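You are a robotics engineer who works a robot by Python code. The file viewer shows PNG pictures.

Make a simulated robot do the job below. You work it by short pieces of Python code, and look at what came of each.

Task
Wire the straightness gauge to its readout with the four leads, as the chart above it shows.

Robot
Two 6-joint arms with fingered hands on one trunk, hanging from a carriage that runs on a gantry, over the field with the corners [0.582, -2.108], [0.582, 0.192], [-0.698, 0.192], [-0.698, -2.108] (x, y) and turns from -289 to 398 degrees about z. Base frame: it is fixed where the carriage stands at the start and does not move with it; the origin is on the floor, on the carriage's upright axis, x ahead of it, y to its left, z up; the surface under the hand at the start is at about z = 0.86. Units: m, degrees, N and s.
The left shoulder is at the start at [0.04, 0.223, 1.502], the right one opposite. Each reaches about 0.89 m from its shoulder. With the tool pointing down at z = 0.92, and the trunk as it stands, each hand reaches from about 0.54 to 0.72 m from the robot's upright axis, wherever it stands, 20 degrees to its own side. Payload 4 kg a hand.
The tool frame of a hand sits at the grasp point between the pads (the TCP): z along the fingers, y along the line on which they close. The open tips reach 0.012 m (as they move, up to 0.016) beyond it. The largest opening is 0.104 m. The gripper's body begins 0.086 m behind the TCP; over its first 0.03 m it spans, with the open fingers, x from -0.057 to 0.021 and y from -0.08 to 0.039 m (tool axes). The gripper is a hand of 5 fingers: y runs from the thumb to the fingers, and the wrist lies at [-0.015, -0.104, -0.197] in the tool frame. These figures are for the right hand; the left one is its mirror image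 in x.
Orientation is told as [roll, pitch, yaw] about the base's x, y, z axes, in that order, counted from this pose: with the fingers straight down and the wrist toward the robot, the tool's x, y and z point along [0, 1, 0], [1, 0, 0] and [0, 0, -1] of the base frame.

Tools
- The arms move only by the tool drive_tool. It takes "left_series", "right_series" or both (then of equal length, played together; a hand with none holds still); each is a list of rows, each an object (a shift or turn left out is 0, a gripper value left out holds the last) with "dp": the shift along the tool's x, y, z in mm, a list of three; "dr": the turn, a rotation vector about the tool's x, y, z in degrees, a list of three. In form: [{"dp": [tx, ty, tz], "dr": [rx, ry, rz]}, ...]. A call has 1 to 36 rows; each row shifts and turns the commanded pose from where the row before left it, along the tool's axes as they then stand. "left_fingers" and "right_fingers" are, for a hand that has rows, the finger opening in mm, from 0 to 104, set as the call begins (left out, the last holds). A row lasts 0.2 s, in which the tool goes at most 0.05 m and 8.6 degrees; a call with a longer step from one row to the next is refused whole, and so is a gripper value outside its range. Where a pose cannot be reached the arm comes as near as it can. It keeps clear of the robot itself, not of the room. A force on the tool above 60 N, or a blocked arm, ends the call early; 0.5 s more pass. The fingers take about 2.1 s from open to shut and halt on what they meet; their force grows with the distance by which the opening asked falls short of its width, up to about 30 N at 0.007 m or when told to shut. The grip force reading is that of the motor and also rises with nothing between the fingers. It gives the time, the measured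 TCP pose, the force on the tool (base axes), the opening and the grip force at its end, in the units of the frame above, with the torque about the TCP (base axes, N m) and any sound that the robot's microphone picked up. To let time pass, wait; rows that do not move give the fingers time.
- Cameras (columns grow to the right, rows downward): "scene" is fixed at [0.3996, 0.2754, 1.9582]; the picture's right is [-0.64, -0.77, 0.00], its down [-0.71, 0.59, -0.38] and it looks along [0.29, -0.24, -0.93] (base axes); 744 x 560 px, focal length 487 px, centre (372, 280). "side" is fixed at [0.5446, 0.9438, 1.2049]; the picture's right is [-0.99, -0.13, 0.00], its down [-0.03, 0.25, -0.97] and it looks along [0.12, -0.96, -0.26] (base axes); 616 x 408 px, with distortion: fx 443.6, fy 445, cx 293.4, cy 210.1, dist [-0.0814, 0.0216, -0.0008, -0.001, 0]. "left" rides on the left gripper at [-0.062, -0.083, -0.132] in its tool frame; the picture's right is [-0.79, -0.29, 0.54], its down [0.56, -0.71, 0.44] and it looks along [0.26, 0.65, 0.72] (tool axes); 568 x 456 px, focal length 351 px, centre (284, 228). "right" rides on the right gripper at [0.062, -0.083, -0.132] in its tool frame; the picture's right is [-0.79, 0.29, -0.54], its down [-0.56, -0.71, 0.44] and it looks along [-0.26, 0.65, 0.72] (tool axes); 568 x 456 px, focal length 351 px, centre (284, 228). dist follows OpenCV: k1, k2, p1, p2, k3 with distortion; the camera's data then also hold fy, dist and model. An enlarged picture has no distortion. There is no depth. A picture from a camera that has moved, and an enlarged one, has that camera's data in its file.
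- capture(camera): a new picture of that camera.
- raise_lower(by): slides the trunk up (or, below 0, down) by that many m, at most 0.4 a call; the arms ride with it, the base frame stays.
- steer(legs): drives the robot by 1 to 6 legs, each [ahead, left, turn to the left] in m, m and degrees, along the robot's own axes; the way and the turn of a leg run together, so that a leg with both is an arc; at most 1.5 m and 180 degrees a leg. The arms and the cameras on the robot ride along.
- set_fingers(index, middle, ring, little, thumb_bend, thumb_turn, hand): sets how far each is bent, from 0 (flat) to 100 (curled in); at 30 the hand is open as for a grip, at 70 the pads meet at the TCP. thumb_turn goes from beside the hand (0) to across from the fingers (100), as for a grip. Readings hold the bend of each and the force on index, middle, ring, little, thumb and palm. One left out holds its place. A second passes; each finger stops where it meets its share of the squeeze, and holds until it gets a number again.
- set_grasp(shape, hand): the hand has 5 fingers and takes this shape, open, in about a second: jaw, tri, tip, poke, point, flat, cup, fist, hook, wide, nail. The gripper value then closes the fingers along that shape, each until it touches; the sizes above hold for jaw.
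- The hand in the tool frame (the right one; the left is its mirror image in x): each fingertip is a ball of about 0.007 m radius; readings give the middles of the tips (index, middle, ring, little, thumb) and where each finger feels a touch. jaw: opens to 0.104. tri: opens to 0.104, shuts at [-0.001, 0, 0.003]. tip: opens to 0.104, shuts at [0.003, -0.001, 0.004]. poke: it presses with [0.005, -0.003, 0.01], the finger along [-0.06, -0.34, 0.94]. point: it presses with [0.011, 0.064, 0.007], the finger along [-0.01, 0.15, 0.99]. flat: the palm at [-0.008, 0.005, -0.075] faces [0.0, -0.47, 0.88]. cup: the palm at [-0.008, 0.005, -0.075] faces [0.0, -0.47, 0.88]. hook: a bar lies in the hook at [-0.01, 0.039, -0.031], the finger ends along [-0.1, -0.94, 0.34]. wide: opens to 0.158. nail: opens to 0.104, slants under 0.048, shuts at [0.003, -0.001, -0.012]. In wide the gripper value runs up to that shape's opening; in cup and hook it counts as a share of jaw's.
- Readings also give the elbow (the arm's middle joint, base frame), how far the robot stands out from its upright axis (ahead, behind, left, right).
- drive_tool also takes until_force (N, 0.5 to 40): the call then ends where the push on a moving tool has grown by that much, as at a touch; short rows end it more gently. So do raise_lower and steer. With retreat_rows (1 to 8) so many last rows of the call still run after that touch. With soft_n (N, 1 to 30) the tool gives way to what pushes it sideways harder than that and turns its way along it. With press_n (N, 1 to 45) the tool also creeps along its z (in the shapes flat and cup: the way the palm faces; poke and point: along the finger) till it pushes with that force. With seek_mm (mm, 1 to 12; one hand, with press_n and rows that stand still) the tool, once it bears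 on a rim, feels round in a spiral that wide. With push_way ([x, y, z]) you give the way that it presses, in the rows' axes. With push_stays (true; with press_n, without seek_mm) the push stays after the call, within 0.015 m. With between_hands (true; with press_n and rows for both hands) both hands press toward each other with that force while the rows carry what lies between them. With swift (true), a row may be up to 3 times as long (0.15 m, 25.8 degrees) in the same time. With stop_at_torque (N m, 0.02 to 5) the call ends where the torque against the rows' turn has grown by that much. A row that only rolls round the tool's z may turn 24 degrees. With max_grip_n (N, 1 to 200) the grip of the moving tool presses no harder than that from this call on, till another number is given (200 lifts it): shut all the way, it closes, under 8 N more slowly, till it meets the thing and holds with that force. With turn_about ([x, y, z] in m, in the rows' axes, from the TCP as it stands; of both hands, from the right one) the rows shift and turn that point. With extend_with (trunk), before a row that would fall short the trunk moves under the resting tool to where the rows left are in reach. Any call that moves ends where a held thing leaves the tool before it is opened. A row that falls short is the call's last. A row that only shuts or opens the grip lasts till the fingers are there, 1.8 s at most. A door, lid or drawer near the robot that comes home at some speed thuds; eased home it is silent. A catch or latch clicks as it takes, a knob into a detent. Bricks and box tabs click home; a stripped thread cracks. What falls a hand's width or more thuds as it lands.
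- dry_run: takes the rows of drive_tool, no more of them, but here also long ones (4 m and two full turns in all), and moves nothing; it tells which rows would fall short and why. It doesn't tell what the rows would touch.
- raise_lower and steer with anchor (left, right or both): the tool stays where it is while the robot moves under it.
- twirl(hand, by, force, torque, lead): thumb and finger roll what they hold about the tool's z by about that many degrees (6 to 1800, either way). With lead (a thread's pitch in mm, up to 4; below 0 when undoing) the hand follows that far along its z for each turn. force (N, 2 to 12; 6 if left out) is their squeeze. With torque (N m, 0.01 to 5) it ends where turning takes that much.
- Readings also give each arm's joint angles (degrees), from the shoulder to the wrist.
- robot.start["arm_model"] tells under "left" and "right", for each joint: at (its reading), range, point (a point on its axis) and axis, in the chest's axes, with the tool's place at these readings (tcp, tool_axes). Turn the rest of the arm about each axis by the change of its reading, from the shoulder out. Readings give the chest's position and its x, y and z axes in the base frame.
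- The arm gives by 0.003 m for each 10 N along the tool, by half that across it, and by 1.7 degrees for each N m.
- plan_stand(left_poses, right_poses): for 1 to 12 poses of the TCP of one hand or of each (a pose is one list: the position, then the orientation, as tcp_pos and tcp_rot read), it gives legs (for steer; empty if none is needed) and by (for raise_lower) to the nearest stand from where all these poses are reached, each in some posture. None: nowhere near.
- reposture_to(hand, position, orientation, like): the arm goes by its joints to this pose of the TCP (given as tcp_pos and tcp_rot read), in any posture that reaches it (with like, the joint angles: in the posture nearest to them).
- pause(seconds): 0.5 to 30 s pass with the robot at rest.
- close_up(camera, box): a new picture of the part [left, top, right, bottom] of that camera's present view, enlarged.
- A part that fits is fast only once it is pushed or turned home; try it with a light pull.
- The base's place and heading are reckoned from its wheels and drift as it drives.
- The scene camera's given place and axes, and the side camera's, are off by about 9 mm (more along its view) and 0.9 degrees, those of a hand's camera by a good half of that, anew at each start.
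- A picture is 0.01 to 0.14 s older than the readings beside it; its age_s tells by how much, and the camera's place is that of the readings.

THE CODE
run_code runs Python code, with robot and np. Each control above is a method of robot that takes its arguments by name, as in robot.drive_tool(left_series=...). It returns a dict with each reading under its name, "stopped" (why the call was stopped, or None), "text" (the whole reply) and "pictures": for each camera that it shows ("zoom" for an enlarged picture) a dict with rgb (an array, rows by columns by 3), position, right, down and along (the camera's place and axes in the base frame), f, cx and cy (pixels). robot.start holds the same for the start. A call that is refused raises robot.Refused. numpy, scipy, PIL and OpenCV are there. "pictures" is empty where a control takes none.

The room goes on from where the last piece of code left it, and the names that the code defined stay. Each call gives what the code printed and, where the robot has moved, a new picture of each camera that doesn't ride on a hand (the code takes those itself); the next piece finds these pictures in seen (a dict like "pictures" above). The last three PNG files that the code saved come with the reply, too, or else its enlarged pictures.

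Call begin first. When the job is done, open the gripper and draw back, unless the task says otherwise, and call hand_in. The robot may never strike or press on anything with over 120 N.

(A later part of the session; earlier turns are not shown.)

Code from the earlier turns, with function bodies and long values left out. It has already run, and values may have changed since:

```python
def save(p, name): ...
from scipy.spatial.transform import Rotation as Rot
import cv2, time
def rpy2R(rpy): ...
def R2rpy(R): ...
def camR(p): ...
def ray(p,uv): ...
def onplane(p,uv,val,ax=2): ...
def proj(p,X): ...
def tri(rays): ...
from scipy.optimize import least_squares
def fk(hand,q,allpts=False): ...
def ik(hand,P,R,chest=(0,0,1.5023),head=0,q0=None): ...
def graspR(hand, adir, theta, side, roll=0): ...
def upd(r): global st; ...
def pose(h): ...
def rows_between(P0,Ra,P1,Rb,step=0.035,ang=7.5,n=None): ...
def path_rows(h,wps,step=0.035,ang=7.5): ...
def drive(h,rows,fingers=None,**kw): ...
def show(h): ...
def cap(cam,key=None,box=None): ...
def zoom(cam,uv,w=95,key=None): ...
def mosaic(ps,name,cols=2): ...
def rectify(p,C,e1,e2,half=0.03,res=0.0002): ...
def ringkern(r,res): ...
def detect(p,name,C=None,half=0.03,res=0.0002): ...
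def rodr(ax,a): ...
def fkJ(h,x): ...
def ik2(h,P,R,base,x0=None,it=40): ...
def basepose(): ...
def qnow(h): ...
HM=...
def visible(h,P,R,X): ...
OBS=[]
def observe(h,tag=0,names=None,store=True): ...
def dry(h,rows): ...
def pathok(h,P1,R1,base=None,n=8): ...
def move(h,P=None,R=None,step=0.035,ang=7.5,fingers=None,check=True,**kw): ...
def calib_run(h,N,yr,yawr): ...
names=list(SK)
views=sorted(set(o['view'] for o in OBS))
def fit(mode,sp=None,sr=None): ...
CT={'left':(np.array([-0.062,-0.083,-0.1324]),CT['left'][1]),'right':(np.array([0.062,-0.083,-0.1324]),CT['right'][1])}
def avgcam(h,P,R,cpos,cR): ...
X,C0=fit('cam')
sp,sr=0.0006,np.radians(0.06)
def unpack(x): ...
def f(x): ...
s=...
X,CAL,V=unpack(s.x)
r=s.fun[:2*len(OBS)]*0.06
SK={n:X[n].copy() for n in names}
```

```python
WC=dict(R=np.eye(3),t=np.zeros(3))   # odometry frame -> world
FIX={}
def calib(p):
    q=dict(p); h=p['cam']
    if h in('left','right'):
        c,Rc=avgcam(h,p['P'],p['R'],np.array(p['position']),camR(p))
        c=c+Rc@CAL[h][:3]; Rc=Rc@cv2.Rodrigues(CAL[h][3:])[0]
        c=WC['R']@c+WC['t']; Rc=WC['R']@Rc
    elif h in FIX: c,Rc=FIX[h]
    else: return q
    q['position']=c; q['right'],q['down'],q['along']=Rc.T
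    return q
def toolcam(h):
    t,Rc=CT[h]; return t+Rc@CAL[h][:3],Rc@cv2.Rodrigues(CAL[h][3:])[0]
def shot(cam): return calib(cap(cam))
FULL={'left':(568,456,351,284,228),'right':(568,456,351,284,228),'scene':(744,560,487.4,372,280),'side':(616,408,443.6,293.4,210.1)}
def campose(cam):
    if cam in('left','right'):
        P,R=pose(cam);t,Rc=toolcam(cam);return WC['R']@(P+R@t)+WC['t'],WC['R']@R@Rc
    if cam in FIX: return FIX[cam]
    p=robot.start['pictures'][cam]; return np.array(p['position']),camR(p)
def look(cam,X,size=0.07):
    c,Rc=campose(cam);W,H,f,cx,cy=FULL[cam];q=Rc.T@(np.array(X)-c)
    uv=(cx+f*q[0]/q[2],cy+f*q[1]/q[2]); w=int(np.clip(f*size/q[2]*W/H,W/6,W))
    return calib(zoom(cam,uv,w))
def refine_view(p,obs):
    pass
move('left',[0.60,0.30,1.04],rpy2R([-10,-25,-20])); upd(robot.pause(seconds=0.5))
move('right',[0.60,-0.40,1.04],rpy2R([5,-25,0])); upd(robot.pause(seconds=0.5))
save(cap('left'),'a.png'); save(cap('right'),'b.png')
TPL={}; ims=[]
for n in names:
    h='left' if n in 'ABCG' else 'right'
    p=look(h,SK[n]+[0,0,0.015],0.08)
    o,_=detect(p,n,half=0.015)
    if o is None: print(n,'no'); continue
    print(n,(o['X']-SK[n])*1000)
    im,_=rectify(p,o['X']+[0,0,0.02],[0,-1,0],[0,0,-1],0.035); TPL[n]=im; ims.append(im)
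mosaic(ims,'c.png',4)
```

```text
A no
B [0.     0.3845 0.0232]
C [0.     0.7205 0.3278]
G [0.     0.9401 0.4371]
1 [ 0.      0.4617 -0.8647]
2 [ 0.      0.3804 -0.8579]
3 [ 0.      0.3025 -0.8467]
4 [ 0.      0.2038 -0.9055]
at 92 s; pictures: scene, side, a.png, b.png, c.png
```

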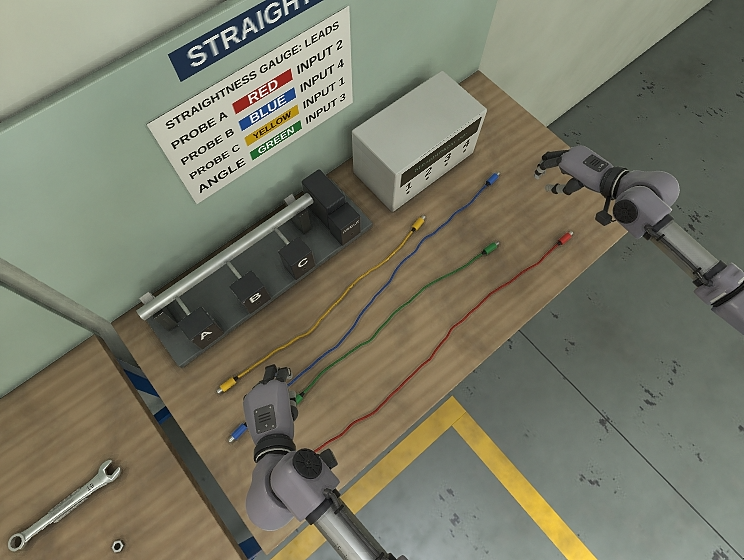

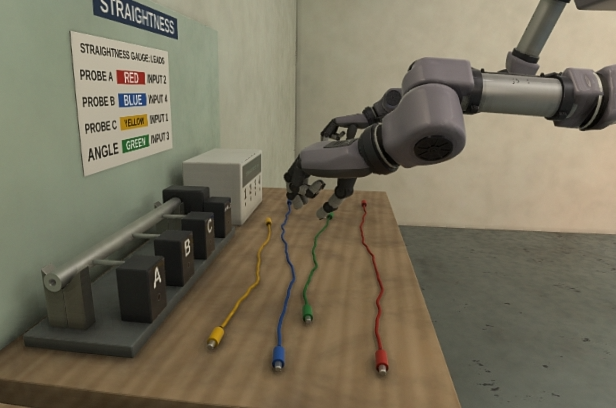

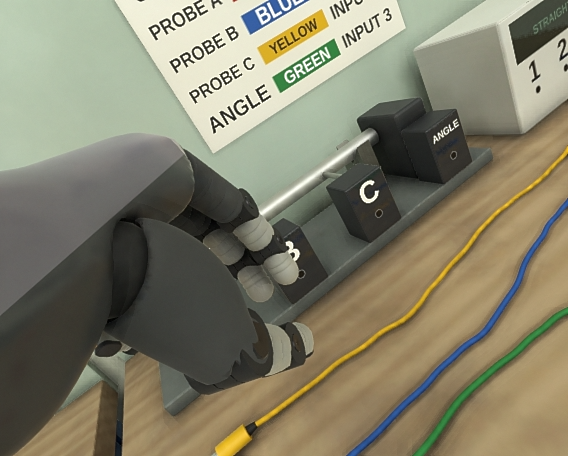

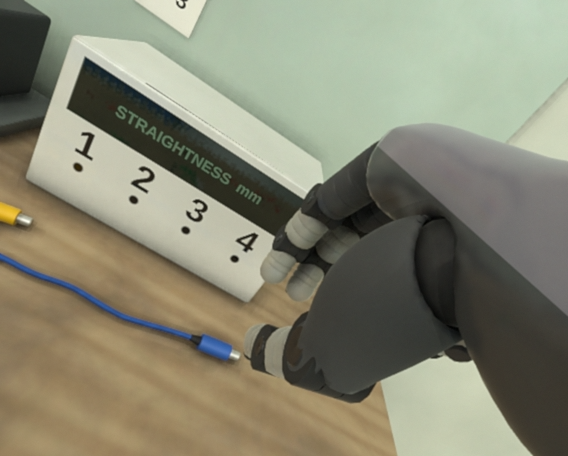

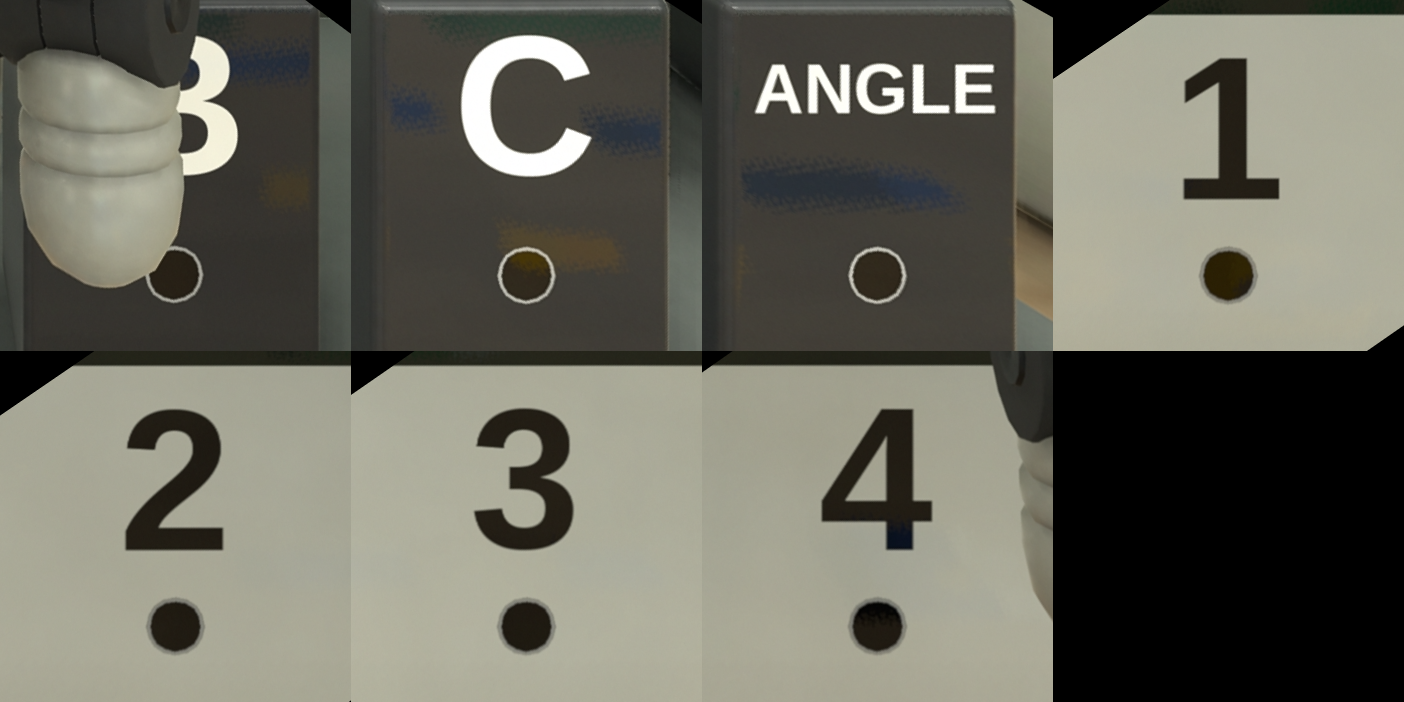

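```python
PL=dict(L=0.034,r=0.0085,Lp=0.011,rp=0.0048)
def cmask(rgb,col):
    hsv=cv2.cvtColor(cv2.GaussianBlur(np.ascontiguousarray(rgb),(3,3),0),cv2.COLOR_RGB2HSV).astype(int);H,S,V=hsv[...,0],hsv[...,1],hsv[...,2]
    if col=='y': m=(H>=17)&(H<=30)&(S>165)&(V>75)
    if col=='b': m=(H>=98)&(H<=120)&(S>95)&(V>45)
    if col=='g': m=(H>=50)&(H<=80)&(S>85)&(V>35)
    if col=='r': m=((H<=7)|(H>=172))&(S>140)&(V>50)
    return m.astype(np.uint8)
def projn(p,X):
    q=(np.asarray(X)-p['position'])@camR(p); return np.stack([p['cx']+p['f']*q[...,0]/q[...,2],p['cy']+p['f']*q[...,1]/q[...,2]],-1)
AN=np.linspace(0,2*np.pi,48,endpoint=False)
def circ(C,a,r):
    e1=np.cross(a,[0.1,0.2,1.]);e1/=np.linalg.norm(e1);e2=np.cross(a,e1)
    return C+r*(np.cos(AN)[:,None]*e1+np.sin(AN)[:,None]*e2)
from scipy.spatial import ConvexHull
def hull(p,F,a,s0,s1,r):
    b=0.0006
    pts=projn(p,np.vstack([circ(F+a*s0,a,r-b),circ(F+a*(s0+b),a,r),circ(F+a*(s1-b),a,r),circ(F+a*s1,a,r-b)])); h=ConvexHull(pts); return pts[h.vertices],h.equations
def contour(p,col,near):
    m=cmask(p['rgb'],col); d=np.linalg.norm(np.array(near)-p['position']); k=max(3,int(p['f']*0.0075/d))|1
    core=cv2.morphologyEx(cv2.morphologyEx(m,cv2.MORPH_CLOSE,np.ones((5,5),np.uint8)),cv2.MORPH_OPEN,cv2.getStructuringElement(cv2.MORPH_ELLIPSE,(k,k)))
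    n,lab,stt,cen=cv2.connectedComponentsWithStats(core)
    if n<2: return None
    uv=projn(p,near); i=1+np.argmin(np.linalg.norm(cen[1:]-uv,axis=1))
    mm=cv2.dilate((lab==i).astype(np.uint8),cv2.getStructuringElement(cv2.MORPH_ELLIPSE,(k//2|1,k//2|1)))&m
    cs,_=cv2.findContours(mm,cv2.RETR_EXTERNAL,cv2.CHAIN_APPROX_NONE); c=max(cs,key=len)[:,0].astype(float)+0.5
    Hh,Ww=m.shape; c=c[(c[:,0]>2)&(c[:,0]<Ww-2)&(c[:,1]>2)&(c[:,1]<Hh-2)]
    return c[::max(1,len(c)//250)],cen[i]+0.5
def dirv(yaw,pit): return np.array([np.cos(yaw)*np.cos(pit),np.sin(yaw)*np.cos(pit),np.sin(pit)])
def fitplug(ps,col,F0,a0,table=False,dims=False,prior=None,draw=True):
    F0=np.array(F0,float);a0=np.array(a0,float)/np.linalg.norm(a0)
    cs=[contour(p,col,F0-a0*PL['L']/2) for p in ps]
    ps=[p for p,c in zip(ps,cs) if c is not None]; cs=[c for c in cs if c is not None]
    if not ps: return None
    if table:
        F0=np.mean([onplane(p,c[1],ZT+PL['r']) for p,c in zip(ps,cs)],0)+a0*PL['L']/2
    e1=np.cross([0,0,1.],a0);e1/=np.linalg.norm(e1);e2=np.cross(a0,e1)
    def un(x):
        a=a0+e1*x[3]*0.03+e2*x[4]*0.03;a/=np.linalg.norm(a)
        L,r=(PL['L']+x[5]*1e-3,PL['r']+x[6]*1e-3) if dims else (PL['L'],PL['r'])
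        return F0-a0*PL['L']/2+x[:3]*1e-3+a*L/2,a,L,r
    def dist(x):
        F,a,L,r=un(x);out=[]
        for p,c in zip(ps,cs):
            _,eq=hull(p,F,a,-L,0,r); out.append(((c[0]@eq[:,:2].T+eq[:,2]).max(1)+0.5)*np.linalg.norm(F-p['position'])/p['f']*1000)
        return np.concatenate(out)
    def pri(x):
        F,a,L,r=un(x);o=list(x*0.003)
        if table: o+=[(F[2]-ZT-r)*1000*10,a[2]*300]
        if prior is not None: o+=list(prior(F,a))
        return np.array(o)
    x=np.zeros(7 if dims else 5)
    for sc in (3,1.5,0.7,0.35,0.25,0.2):
        d=dist(x); w=np.where(d>0,1/(1+(d/(3*sc))**2),1/(1+(d/sc)**2)**2)**0.5
        x=least_squares(lambda x:np.r_[dist(x)*w,pri(x)],x,method='lm',max_nfev=60).x
    F,a,L,r=un(x); d=dist(x); ims=[]
    if draw:
        for p,c in zip(ps,cs):
            im=np.ascontiguousarray(p['rgb']).copy()
            for s0,s1,rr in((-L,0,r),(0,PL['Lp'],PL['rp'])):
                cv2.polylines(im,[np.round((hull(p,F,a,s0,s1,rr)[0]-0.5)*16).astype(np.int32)],True,(255,0,255),1,cv2.LINE_AA,4)
            ims.append(im)
    return dict(F=F,a=a,L=L,r=r,inl=float((np.abs(d)<0.3).mean()),ims=ims)
ZT=0.86
PG={'yL':([0.735,0.41,0.869],[0,1,0]),'bL':([0.635,0.45,0.869],[0,1,0]),'gL':([0.605,0.325,0.869],[0,1,0]),'rL':([0.495,0.44,0.869],[0,1,0]),
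    'yR':([0.757,-0.205,0.869],[0,-1,0]),'bR':([0.73,-0.445,0.869],[0,-1,0]),'gR':([0.595,-0.31,0.869],[0,-1,0]),'rR':([0.49,-0.46,0.869],[0,-1,0])}
PV={k:[] for k in PG}
def vis2(h,X):
    P,R=pose(h);P=WC['R']@P+WC['t'];R=WC['R']@R;t,Rc=toolcam(h);q=(R@Rc).T@(X-P-R@t)
    if q[2]<0.05: return False
    u=284+351*q[0]/q[2]; v=228+351*q[1]/q[2]
    return 25<u<543 and 25<v<431 and cv2.pointPolygonTest(HM,(float(u if h=='left' else 568-u),float(v)),True)<-8
def plugviews(h):
    got=[]
    for k,(F,a) in PG.items():
        X=np.array(F)-np.array(a)*0.012
        if vis2(h,X): PV[k].append(look(h,X,0.075)); got.append(k)
    print(h,got)
plugviews('left');plugviews('right')
for P,rpy in [([0.60,0.46,1.04],[-5,-20,10]),([0.58,0.50,1.05],[0,5,0]),([0.50,0.45,1.05],[15,10,20])]:
    move('left',P,rpy2R(rpy)); upd(robot.pause(seconds=0.5)); plugviews('left')
    for n in 'AB':
        if visible('left',*pose('left'),SK[n]+[0,0,0.025]) and P[0]==0.6:
            p=look('left',SK[n]+[0,0,0.015],0.08); o,_=detect(p,n,half=0.015)
            if o is not None: TPL[n]=rectify(p,o['X']+[0,0,0.02],[0,-1,0],[0,0,-1],0.035)[0]; print('tpl',n)
for P,rpy in [([0.62,-0.50,1.05],[0,5,0]),([0.48,-0.50,1.05],[-15,10,-20]),([0.62,-0.30,1.03],[-10,0,0])]:
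    move('right',P,rpy2R(rpy)); upd(robot.pause(seconds=0.5)); plugviews('right')
ims=[]
for k in PG:
    if not PV[k]: continue
    o=fitplug(PV[k],k[0],*PG[k],table=True,dims=True); print(k,len(PV[k]),o['F'],o['a'],o['L'],o['r'],o['inl']); ims.append(o['ims'][0])
mosaic(ims,'a.png',3); mosaic([TPL[n] for n in TPL],'b.png',4)
```

```text
left []
right ['bR']
left ['yL', 'bL']
tpl A
left ['yL', 'bL']
left ['yL', 'bL', 'rL']
right ['bR']
right ['bR', 'rR']
right ['yR', 'gR']
yL 3 [0.7257 0.4171 0.868 ] [0.0045 1.     0.0008] 0.0335794794914073 0.008022091264161733 0.7745098039215687
bL 3 [0.626  0.4542 0.8678] [-0.1277  0.9918  0.0007] 0.03365722853168952 0.007775480732963536 0.8311688311688312
rL 1 [0.4908 0.4451 0.8679] [0.0013 1.     0.0001] 0.03198244672522827 0.00791222768609395 0.8691275167785235
yR 1 [ 0.7579 -0.2017  0.8679] [ 0.225  -0.9744  0.    ] 0.03232995758435537 0.00792203344169054 0.9927272727272727
bR 3 [ 0.7295 -0.4397  0.8684] [ 0.1145 -0.9934  0.0006] 0.032493765638332055 0.008433656363998841 0.47815533980582525
gR 1 [ 0.5896 -0.2939  0.8679] [-0.0734 -0.9973  0.0001] 0.03183880770976903 0.00787692857974621 0.8407407407407408
rR 1 [ 0.4908 -0.4555  0.868 ] [-0.0029 -1.      0.0001] 0.031989905039299216 0.007977272647759347 0.867741935483871
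at 104 s; pictures: scene, side, a.png, b.png
```

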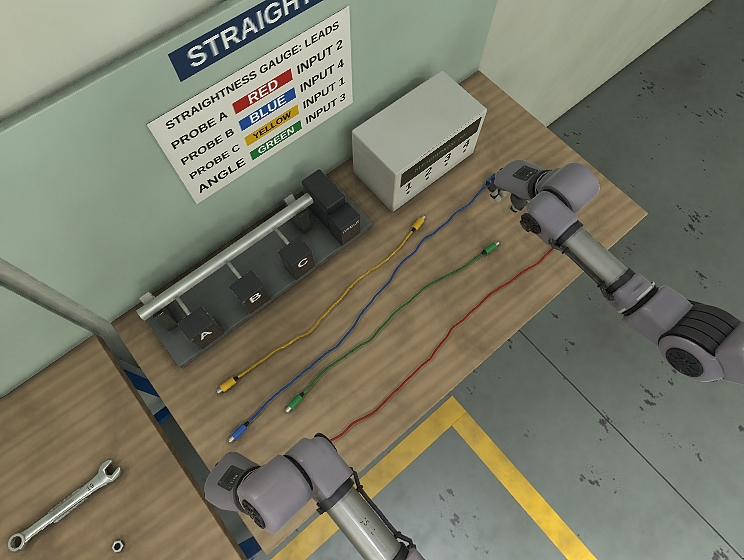

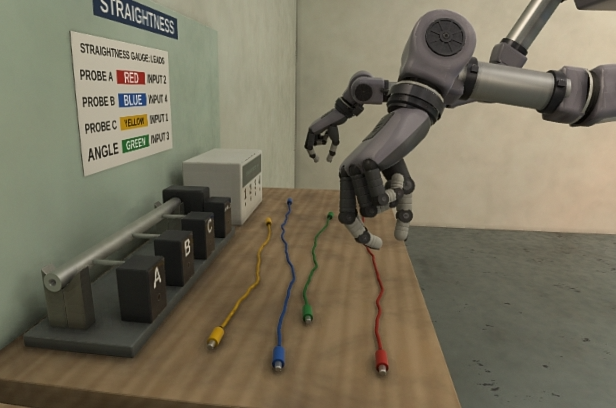

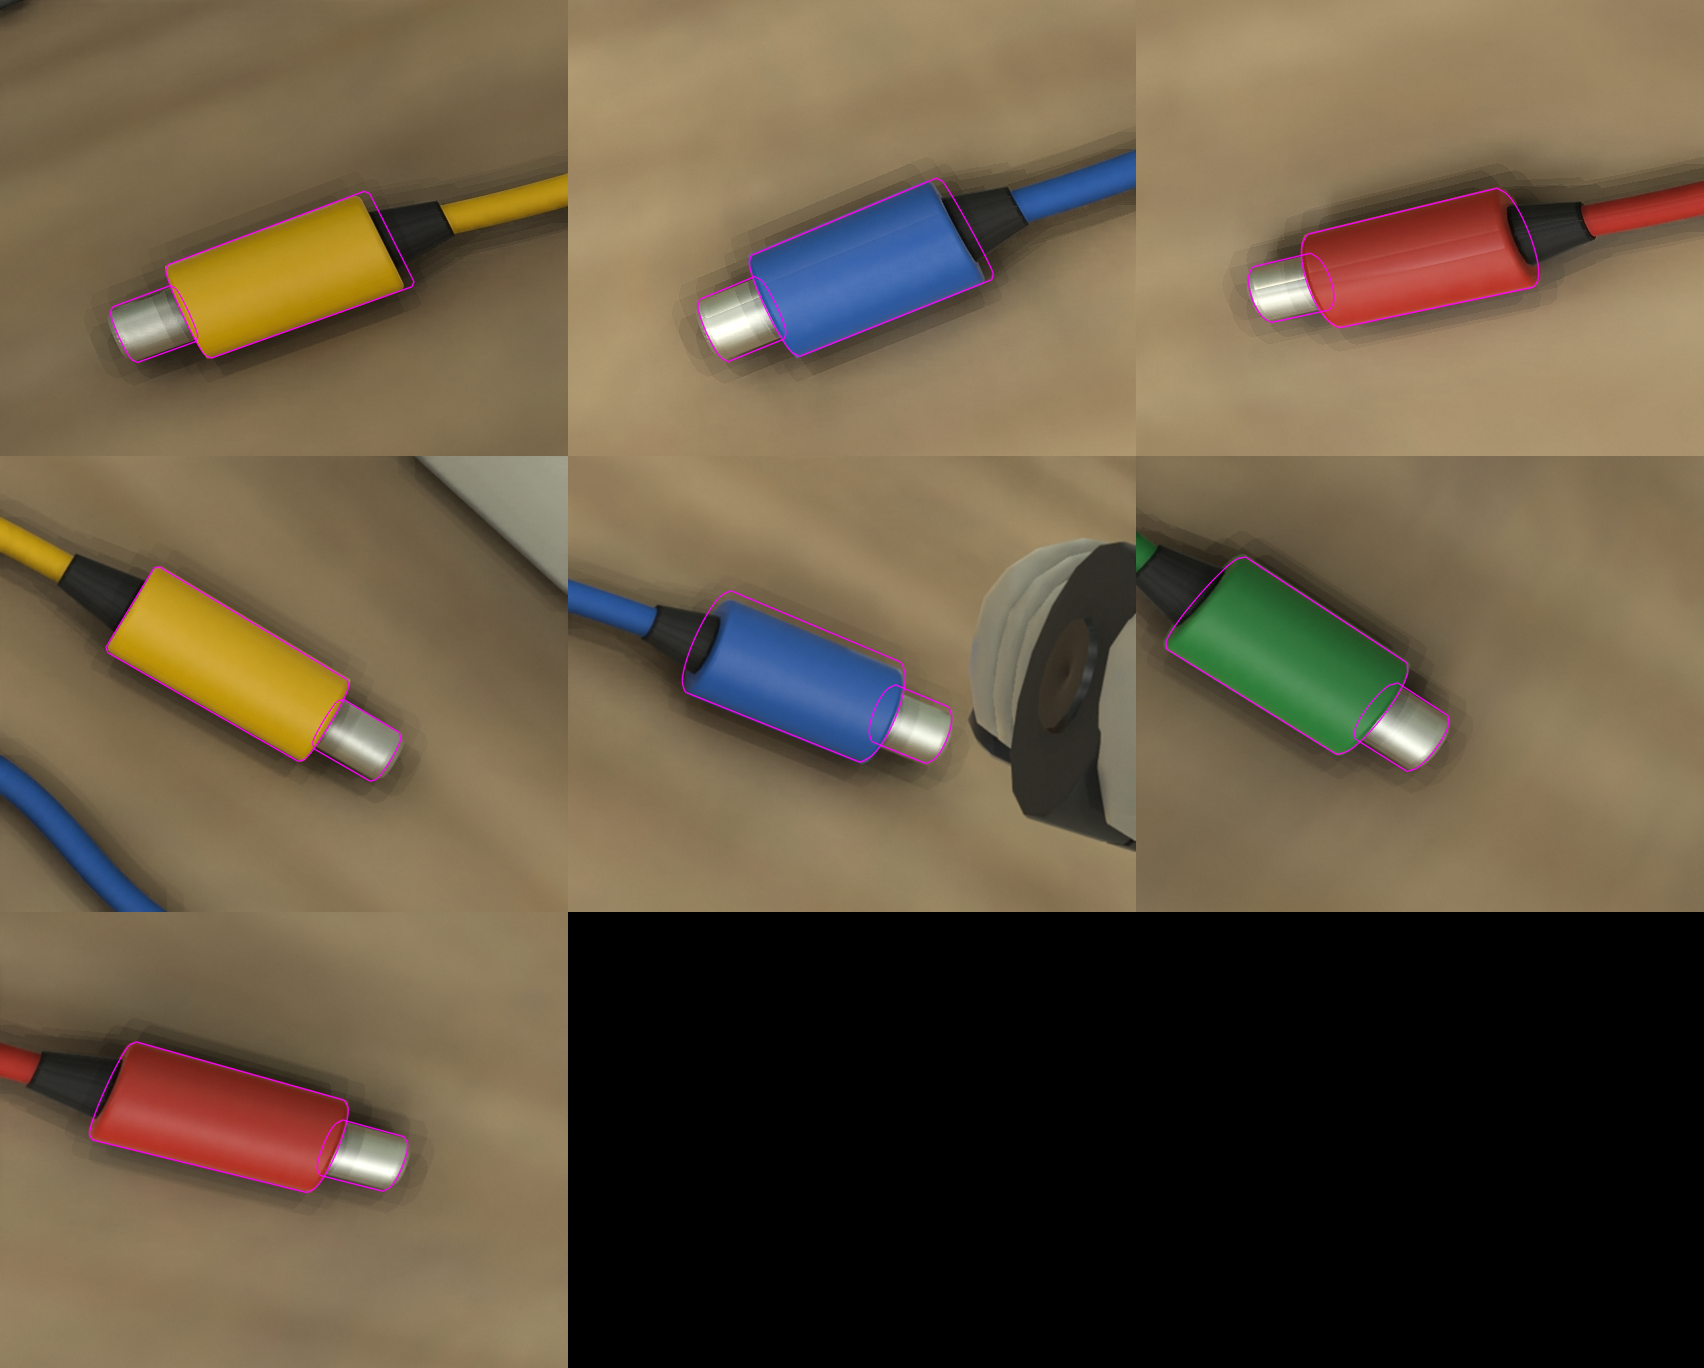

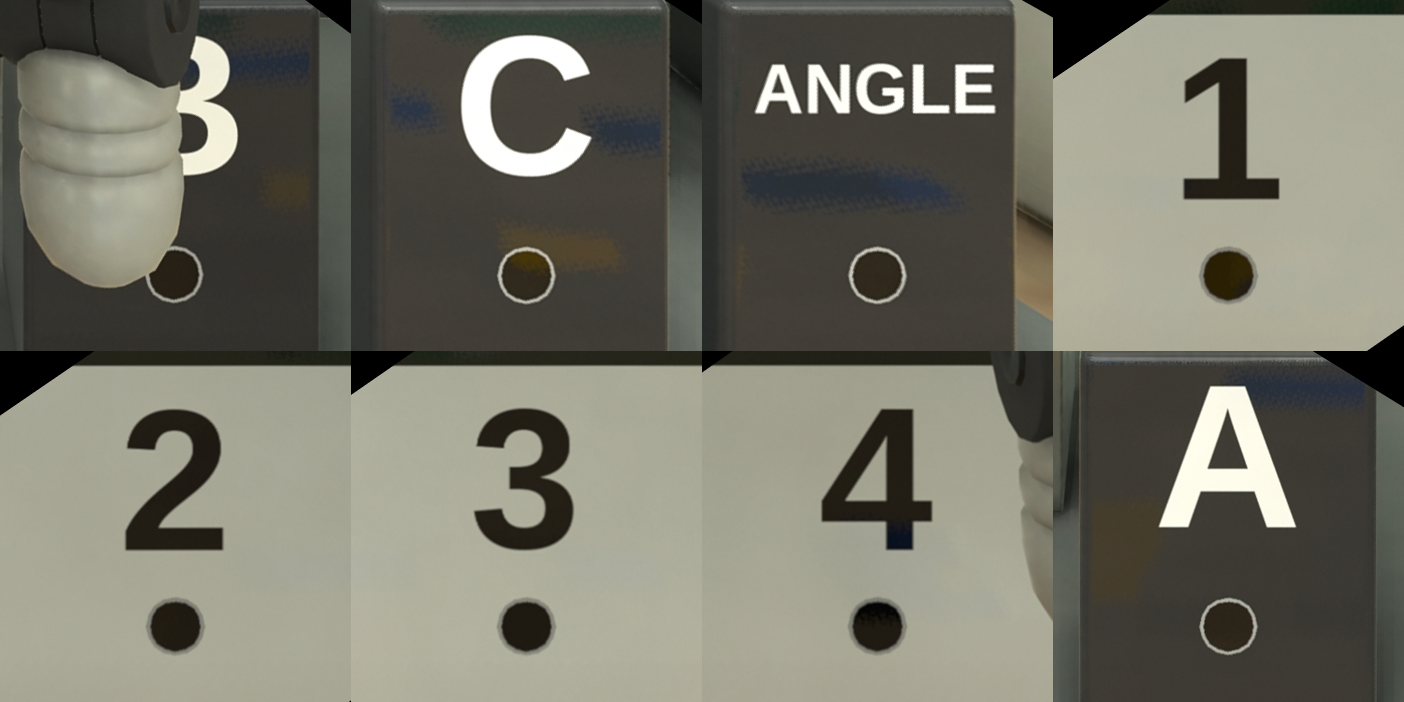

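```python
PL.update(L=0.032,r=0.008,Lp=0.0105,rp=0.0046)
for k in ('yL','bL','bR'):
    o=fitplug(PV[k],k[0],*PG[k],table=True); o=fitplug(PV[k],k[0],o['F'],o['a']); print('free',k,o['F'],o['a'],o['inl'])
move('left',[0.60,0.38,1.05],rpy2R([-10,-15,-10])); upd(robot.pause(seconds=0.5)); plugviews('left')
p=look('left',SK['B']+[0,0,0.015],0.08); o,_=detect(p,'B',half=0.015); TPL['B']=rectify(p,o['X']+[0,0,0.02],[0,-1,0],[0,0,-1],0.035)[0]
move('left',[0.55,0.40,1.08],rpy2R([0,10,0])); upd(robot.pause(seconds=0.5)); plugviews('left')
for k in PG:
    if PV[k]:
        o=fitplug(PV[k],k[0],*PG[k],table=True); PG[k]=(o['F'],o['a']); print(k,len(PV[k]),o['F'],o['a'],o['inl'])
move('left',[0.45,0.55,1.2],rpy2R([0,-10,20])); move('right',[0.45,-0.55,1.2],rpy2R([0,-10,-20]))
FO={}
for cam in('scene','side'):
    ob=[]
    p0=dict(robot.start['pictures'][cam])
    for n in names:
        c,Rc=campose(cam)
        guess=SK[n]+([0.028,-0.005,-0.005] if cam=='scene' else [0,0,0])
        p=look(cam,guess,0.1)
        if cam=='scene':
            o,im=detect(p,n,C=guess,half=0.025)
            if o is not None: ob.append((n,SK[n],o['xy']))
    for k,(F,a) in PG.items():
        if cam=='side' and k[1]=='R' and k[0]!='y': pass
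        C=np.array(F)-np.array(a)*0.016
        p=look(cam,C,0.12); o=fitplug([p],k[0],F,a,table=True)
        if o is None: print(cam,k,'none');continue
        Cc=o['F']-o['a']*0.016; q=camR(p).T@(Cc-p['position']); ob.append((k,C,q[:2]/q[2])); print(cam,k,(Cc-C)*1000,o['inl'])
    FO[cam]=ob
def solvefix(cam,ob):
    p=robot.start['pictures'][cam]; c0,Rc0=np.array(p['position']),camR(p)
    def f(x):
        c=c0+x[:3]*0.01;Rc=Rc0@cv2.Rodrigues(x[3:]*0.015)[0];r=[]
        for n,X,xy in ob:
            q=Rc.T@(X-c); r+=list((q[:2]/q[2]-xy)*q[2]*1000/(0.2 if n in SK else 0.7))
        return np.r_[r,x]
    s=least_squares(f,np.zeros(6),loss='soft_l1'); print(cam,s.x[:3]*10,np.degrees(s.x[3:]*0.015)); print({o[0]:s.fun[2*i:2*i+2].round(1).tolist() for i,o in enumerate(ob)})
    FIX[cam]=(c0+s.x[:3]*0.01,Rc0@cv2.Rodrigues(s.x[3:]*0.015)[0])
for cam in FO: solvefix(cam,FO[cam])
mosaic([TPL['B']],'a.png',1)
```

```text
free yL [0.7236 0.4162 0.8707] [ 0.005   1.     -0.0001] 0.3382352941176471
free bL [0.624  0.453  0.8724] [-0.1405  0.9896  0.0314] 0.47152847152847155
free bR [ 0.7293 -0.4401  0.8691] [ 0.0553 -0.9957  0.074 ] 0.28883495145631066
left ['gL']
left ['yL', 'gL', 'rL']
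yL 4 [0.7255 0.4164 0.8681] [ 0.0065  1.     -0.0015] 0.689900426742532
bL 3 [0.6257 0.4535 0.8681] [-0.1332  0.9911 -0.0011] 0.32167832167832167
gL 2 [0.5995 0.3256 0.8681] [-0.1387  0.9903 -0.0007] 0.11168562564632885
rL 2 [0.4908 0.4449 0.868 ] [0.0019 1.     0.0001] 0.8021015761821366
yR 1 [ 0.7579 -0.2015  0.868 ] [ 0.233  -0.9725 -0.0007] 0.96
bR 3 [ 0.7301 -0.4397  0.868 ] [ 0.1096 -0.994   0.0006] 0.3143203883495146
gR 1 [ 0.5896 -0.2938  0.868 ] [-0.0748 -0.9972  0.0001] 0.7296296296296296
rR 1 [ 0.4908 -0.4555  0.868 ] [-0.0028 -1.      0.0001] 0.864516129032258
Traceback (most recent call last):
  File "code19", line 11, in <module>
    move('left',[0.45,0.55,1.2],rpy2R([0,-10,20])); move('right',[0.45,-0.55,1.2],rpy2R([0,-10,-20]))
    ~~~~^^^^^^^^^^^^^^^^^^^^^^^^^^^^^^^^^^^^^^^^^^
  File "code13", line 14, in move
    if not ok: raise RuntimeError('dry run: '+t)
               ^^^^^^^^^^^^^^^^^^^^^^^^^^^^^^^^^
RuntimeError: dry run: left hand would fall short: row 7 (row 7: the arm can't take that pose from this posture; short by 0.02 m and 3.0 degrees; the last pose is in reach with the trunk moved by 0.05 m; with extend_with the robot looks for a place from which the rows are in reach)
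left fingertips at the last pose, as now bent (base frame): [[0.466, 0.55, 1.198], [0.461, 0.566, 1.198], [0.423, 0.569, 1.252], [0.414, 0.583, 1.258], [0.431, 0.545, 1.193]]
at 108 s; pictures: scene, side, 349_zoom.png, 350_zoom.png, 351_zoom.png
```

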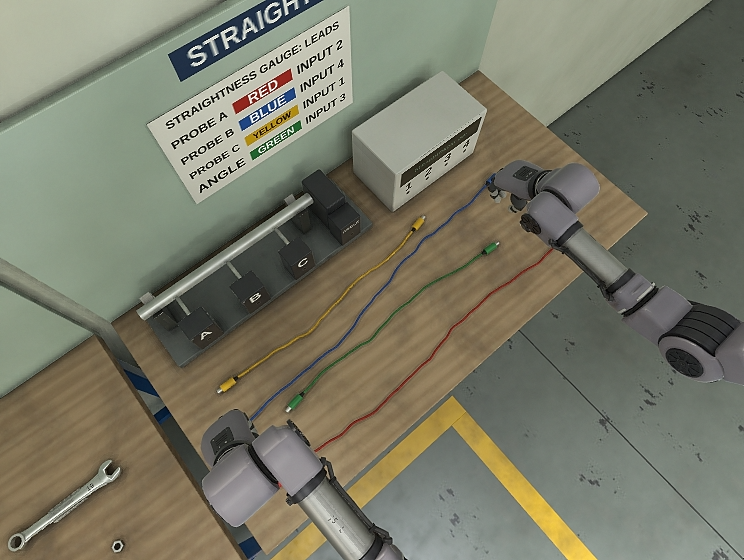

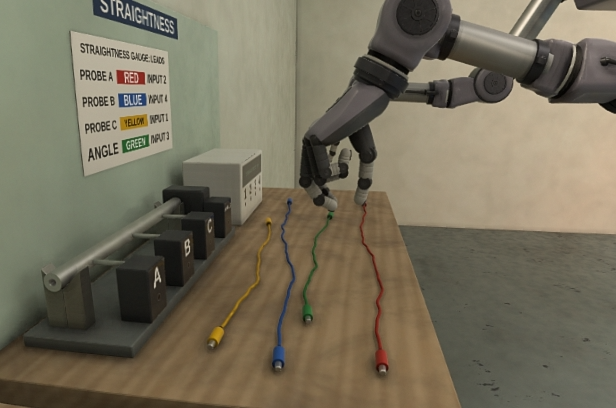

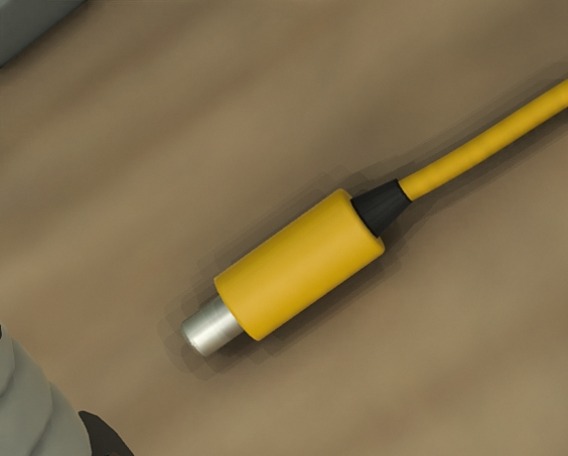

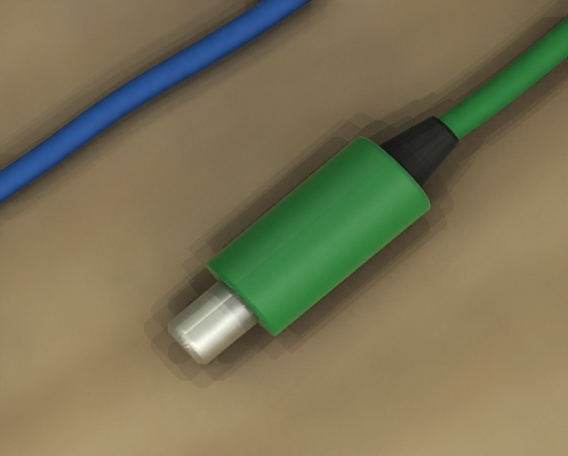

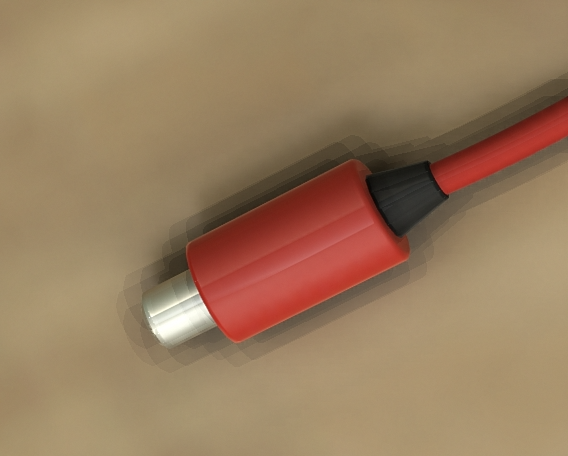

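```python
for k in PG:
    rs=[];Fs=[];As=[]
    for p in PV[k]:
        o=fitplug([p],k[0],*PG[k],table=True); C=o['F']-o['a']*0.016; d=C-p['position']; rs.append((p['position'],d/np.linalg.norm(d))); Fs.append(o['F']);As.append(o['a'])
    print(k,np.array(Fs)[:,:2].round(4).tolist(), tri(rs) if len(rs)>1 else '')
    PG[k]=(np.mean(Fs,0),np.mean(As,0))
move('left',[0.42,0.58,1.12],rpy2R([0,-10,20])); move('right',[0.42,-0.58,1.12],rpy2R([0,-10,-20]))
FO={}
for cam in('scene','side'):
    ob=[]
    for n in names:
        if cam=='scene':
            guess=SK[n]+[0.028,-0.005,-0.005]
            p=look(cam,guess,0.1)
            o,im=detect(p,n,C=guess,half=0.025)
            if o is not None: ob.append((n,SK[n],o['xy']))
    for k,(F,a) in PG.items():
        C=np.array(F)-np.array(a)*0.016
        p=look(cam,C,0.12); o=fitplug([p],k[0],F,a,table=True)
        if o is None: print(cam,k,'none');continue
        Cc=o['F']-o['a']*0.016; q=camR(p).T@(Cc-p['position']); print(cam,k,(Cc-C)*1000,o['inl'])
        if np.linalg.norm(Cc-C)<0.12: ob.append((k,C,q[:2]/q[2]))
    FO[cam]=ob
def solvefix(cam,ob):
    p=robot.start['pictures'][cam]; c0,Rc0=np.array(p['position']),camR(p)
    def f(x):
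        c=c0+x[:3]*0.01;Rc=Rc0@cv2.Rodrigues(x[3:]*0.015)[0];r=[]
        for n,X,xy in ob:
            q=Rc.T@(X-c); r+=list((q[:2]/q[2]-xy)*q[2]*1000/(0.2 if n in SK else 0.7))
        return np.r_[r,x]
    s=least_squares(f,np.zeros(6),method='lm');s=least_squares(f,s.x,loss='soft_l1'); print(cam,s.x[:3]*10,np.degrees(s.x[3:]*0.015)); print({o[0]:s.fun[2*i:2*i+2].round(1).tolist() for i,o in enumerate(ob)})
    FIX[cam]=(c0+s.x[:3]*0.01,Rc0@cv2.Rodrigues(s.x[3:]*0.015)[0])
for cam in FO: solvefix(cam,FO[cam])
mosaic([TPL['B']],'a.png',1)
```

```text
yL [[0.7256, 0.417], [0.7259, 0.4155], [0.7255, 0.4169], [0.7255, 0.4164]] (array([0.7239, 0.4003, 0.8702]), [0.000694438660946635, 0.0006247193606533377, 0.00022063131954622154, 0.0003066940742218511])
bL [[0.6257, 0.4542], [0.6262, 0.4527], [0.6256, 0.4542]] (array([0.6265, 0.4373, 0.8713]), [0.0005298415765860817, 0.0006985870782951124, 0.0003013502631117921])
gL [[0.6001, 0.3264], [0.5987, 0.3253]] (array([0.6012, 0.3101, 0.8691]), [0.0008110102375939692, 0.0008110102375939165])
rL [[0.4908, 0.4451], [0.4909, 0.4446]] (array([0.4907, 0.428 , 0.8711]), [0.00018816239831628823, 0.00018816239831622873])
yR [[0.7579, -0.2015]] 
bR [[0.7289, -0.4398], [0.7305, -0.4392], [0.7303, -0.4401]] (array([ 0.7286, -0.4239,  0.8676]), [0.0007360829325937345, 0.0006939425761711362, 0.0005158053484093598])
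gR [[0.5896, -0.2938]] 
rR [[0.4908, -0.4555]] 
pos miss [ 0.0035  0.0013 -0.0018]
scene yL [25.4386 -2.6848  0.0014] 0.5990990990990991
scene bL [23.9052 -2.8381 -0.0006] 0.8774509803921569
scene gL [23.5319 -4.5315  0.0076] 0.7881773399014779
scene rL [22.8746 -3.8774  0.0062] 0.8491379310344828
scene yR [25.8561 -9.1036 -0.0147] 0.6864864864864865
scene bR [ 26.1312 -12.7806   0.0014] 0.5403726708074534
scene gR [24.2085 -8.6343  0.0061] 0.7305699481865285
scene rR [ 23.4084 -10.5256   0.003 ] 0.585635359116022
side yL [ 0.9102 -5.9135 -0.0034] 0.47244094488188976
side bL [  1.493  -12.4354   0.0019] 0.1619047619047619
side gL [  2.2473 -12.8724   0.0054] 0.1971153846153846
side rL [ 3.1345 -9.1615  0.0046] 0.14883720930232558
side yR [  8.81   -26.4614  -0.0152] 0.10204081632653061
side bR [  9.1795 -42.9416   0.0019] 0.171875
side gR [  1.8419 -24.1465   0.0059] 0.13333333333333333
side rR [  3.7616 -26.3847   0.0026] 0.11688311688311688
scene [-17.6736   9.5389 -10.1243] [-0.0091  0.3188 -0.0201]
{'A': [0.1, -0.2], 'B': [-0.2, 0.1], 'C': [-0.3, 0.1], 'G': [-0.1, -0.0], '1': [-0.1, 0.2], '2': [0.0, 0.1], '3': [0.2, -0.2], '4': [0.3, -0.3], 'yL': [1.1, -0.2], 'bL': [0.4, -0.3], 'gL': [-0.1, -0.2], 'rL': [0.0, 0.9], 'yR': [-0.2, 0.5], 'bR': [-1.9, 2.6], 'gR': [0.8, -0.6], 'rR': [-0.5, 0.2]}
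side [2.9221 8.3345 2.9366] [-0.3762  0.2941 -0.436 ]
{'yL': [0.0, -5.1], 'bL': [-1.0, 1.2], 'gL': [-0.3, 0.5], 'rL': [1.7, -0.1], 'yR': [2.7, -0.3], 'bR': [0.3, 2.4], 'gR': [-3.8, -0.6], 'rR': [-0.2, -0.4]}
at 112 s; pictures: scene, side, a.png
```

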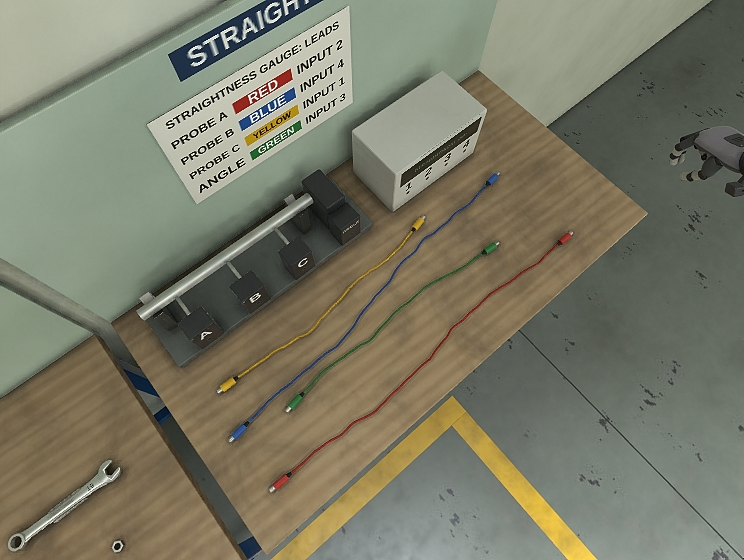

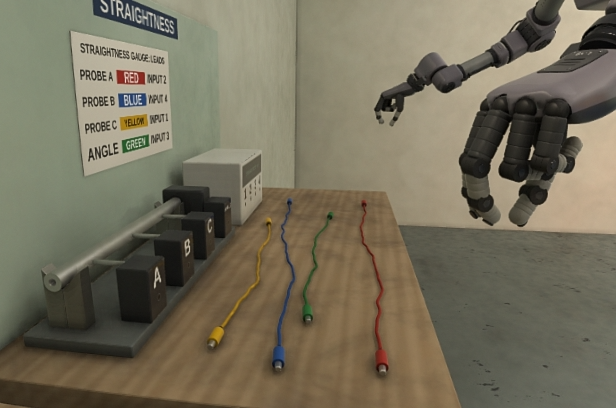

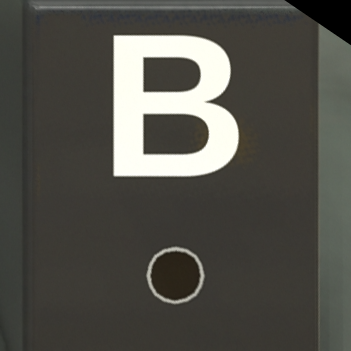

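```python
ims=[]
for it in range(2):
    cam='side'; ob=[]; ims=[]
    for n in names:
        p=look(cam,SK[n],0.1); o,im=detect(p,n,half=0.03)
        if o is not None: ob.append((n,SK[n],o['xy'])); print(n,(o['X']-SK[n])*1000)
    for k,(F,a) in PG.items():
        C=np.array(F)-np.array(a)*0.016
        p=look(cam,C,0.08); o=fitplug([p],k[0],F,a,table=True); o=fitplug([p],k[0],o['F'],a,table=True)
        Cc=o['F']-o['a']*0.016; q=camR(p).T@(Cc-p['position']); print(cam,k,(Cc-C)*1000,o['inl']); ims.append(o['ims'][0])
        ob.append((k,C,q[:2]/q[2]))
    solvefix(cam,ob)
mosaic(ims,'a.png',3)
```

```text
A [ 0.      3.1221 -4.1096]
B [ 0.      2.8308 -4.6747]
C [ 0.      3.0085 -5.1854]
G [ 0.      2.875  -5.7482]
1 [ 0.      2.0024 -6.5683]
2 [ 0.      1.8511 -6.8661]
3 [ 0.      2.0118 -7.1351]
4 [ 0.      1.4134 -7.4306]
side yL [-1.826   4.1786 -0.0051] 0.463768115942029
side bL [-0.5607 -1.3226  0.0019] 0.18815331010452963
side gL [-0.5243  7.2844  0.0054] 0.17982456140350878
side rL [0.5334 0.5348 0.0045] 0.23825503355704697
side yR [ 1.6936 -0.6372 -0.0152] 0.10101010101010101
side bR [-2.3325 -8.2084  0.0019] 0.171875
side gR [-3.155   1.5017  0.0059] 0.11956521739130435
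side rR [0.9815 0.5335 0.0026] 0.14473684210526316
side [-5.8729  8.0341 -0.3092] [-0.0351 -0.1125  0.8543]
{'A': [0.4, -0.4], 'B': [-0.3, 0.3], 'C': [0.1, 0.0], 'G': [0.2, 0.0], '1': [-0.3, 0.2], '2': [-0.2, -0.1], '3': [0.3, -0.6], '4': [0.0, -0.4], 'yL': [-1.1, 1.0], 'bL': [-1.5, 2.4], 'gL': [0.1, -4.1], 'rL': [1.0, -3.0], 'yR': [2.9, 7.9], 'bR': [-3.8, 10.3], 'gR': [-3.6, 1.9], 'rR': [2.7, -0.2]}
A [0.     0.2555 0.032 ]
B [ 0.     -0.1178  0.0206]
C [ 0.     -0.208  -0.0119]
G [ 0.     -0.0786  0.0313]
1 [ 0.     -0.0734 -0.0387]
2 [ 0.     -0.1471 -0.0209]
3 [0.     0.4073 0.0165]
4 [ 0.      0.0079 -0.0376]
side yL [-0.4203 -0.9186 -0.0041] 0.48375451263537905
side bL [-0.6319 -2.9279  0.0019] 0.1958041958041958
side gL [-0.5685  6.1729  0.0054] 0.20346320346320346
side rL [1.8804 3.1659 0.0047] 0.20134228187919462
side yR [  5.9129 -17.9483  -0.0153] 0.11224489795918367
side bR [  2.7376 -30.7786   0.0019] 0.15625
side gR [-1.3583 -3.5205  0.0059] 0.09782608695652174
side rR [ 1.0942 -0.4889  0.0026] 0.14666666666666667
side [-5.9954  8.0727 -0.3625] [-0.0353 -0.1181  0.8753]
{'A': [0.6, -0.4], 'B': [-0.2, 0.3], 'C': [-0.3, 0.2], 'G': [-0.1, 0.2], '1': [-0.1, -0.2], '2': [-0.2, -0.0], '3': [0.4, -0.5], '4': [-0.0, -0.3], 'yL': [-0.9, 0.6], 'bL': [-1.5, 2.2], 'gL': [0.0, -4.3], 'rL': [2.4, -2.6], 'yR': [3.7, 7.2], 'bR': [-1.9, 10.1], 'gR': [-2.2, 1.1], 'rR': [1.6, -0.0]}
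at 112 s; pictures: a.png
```

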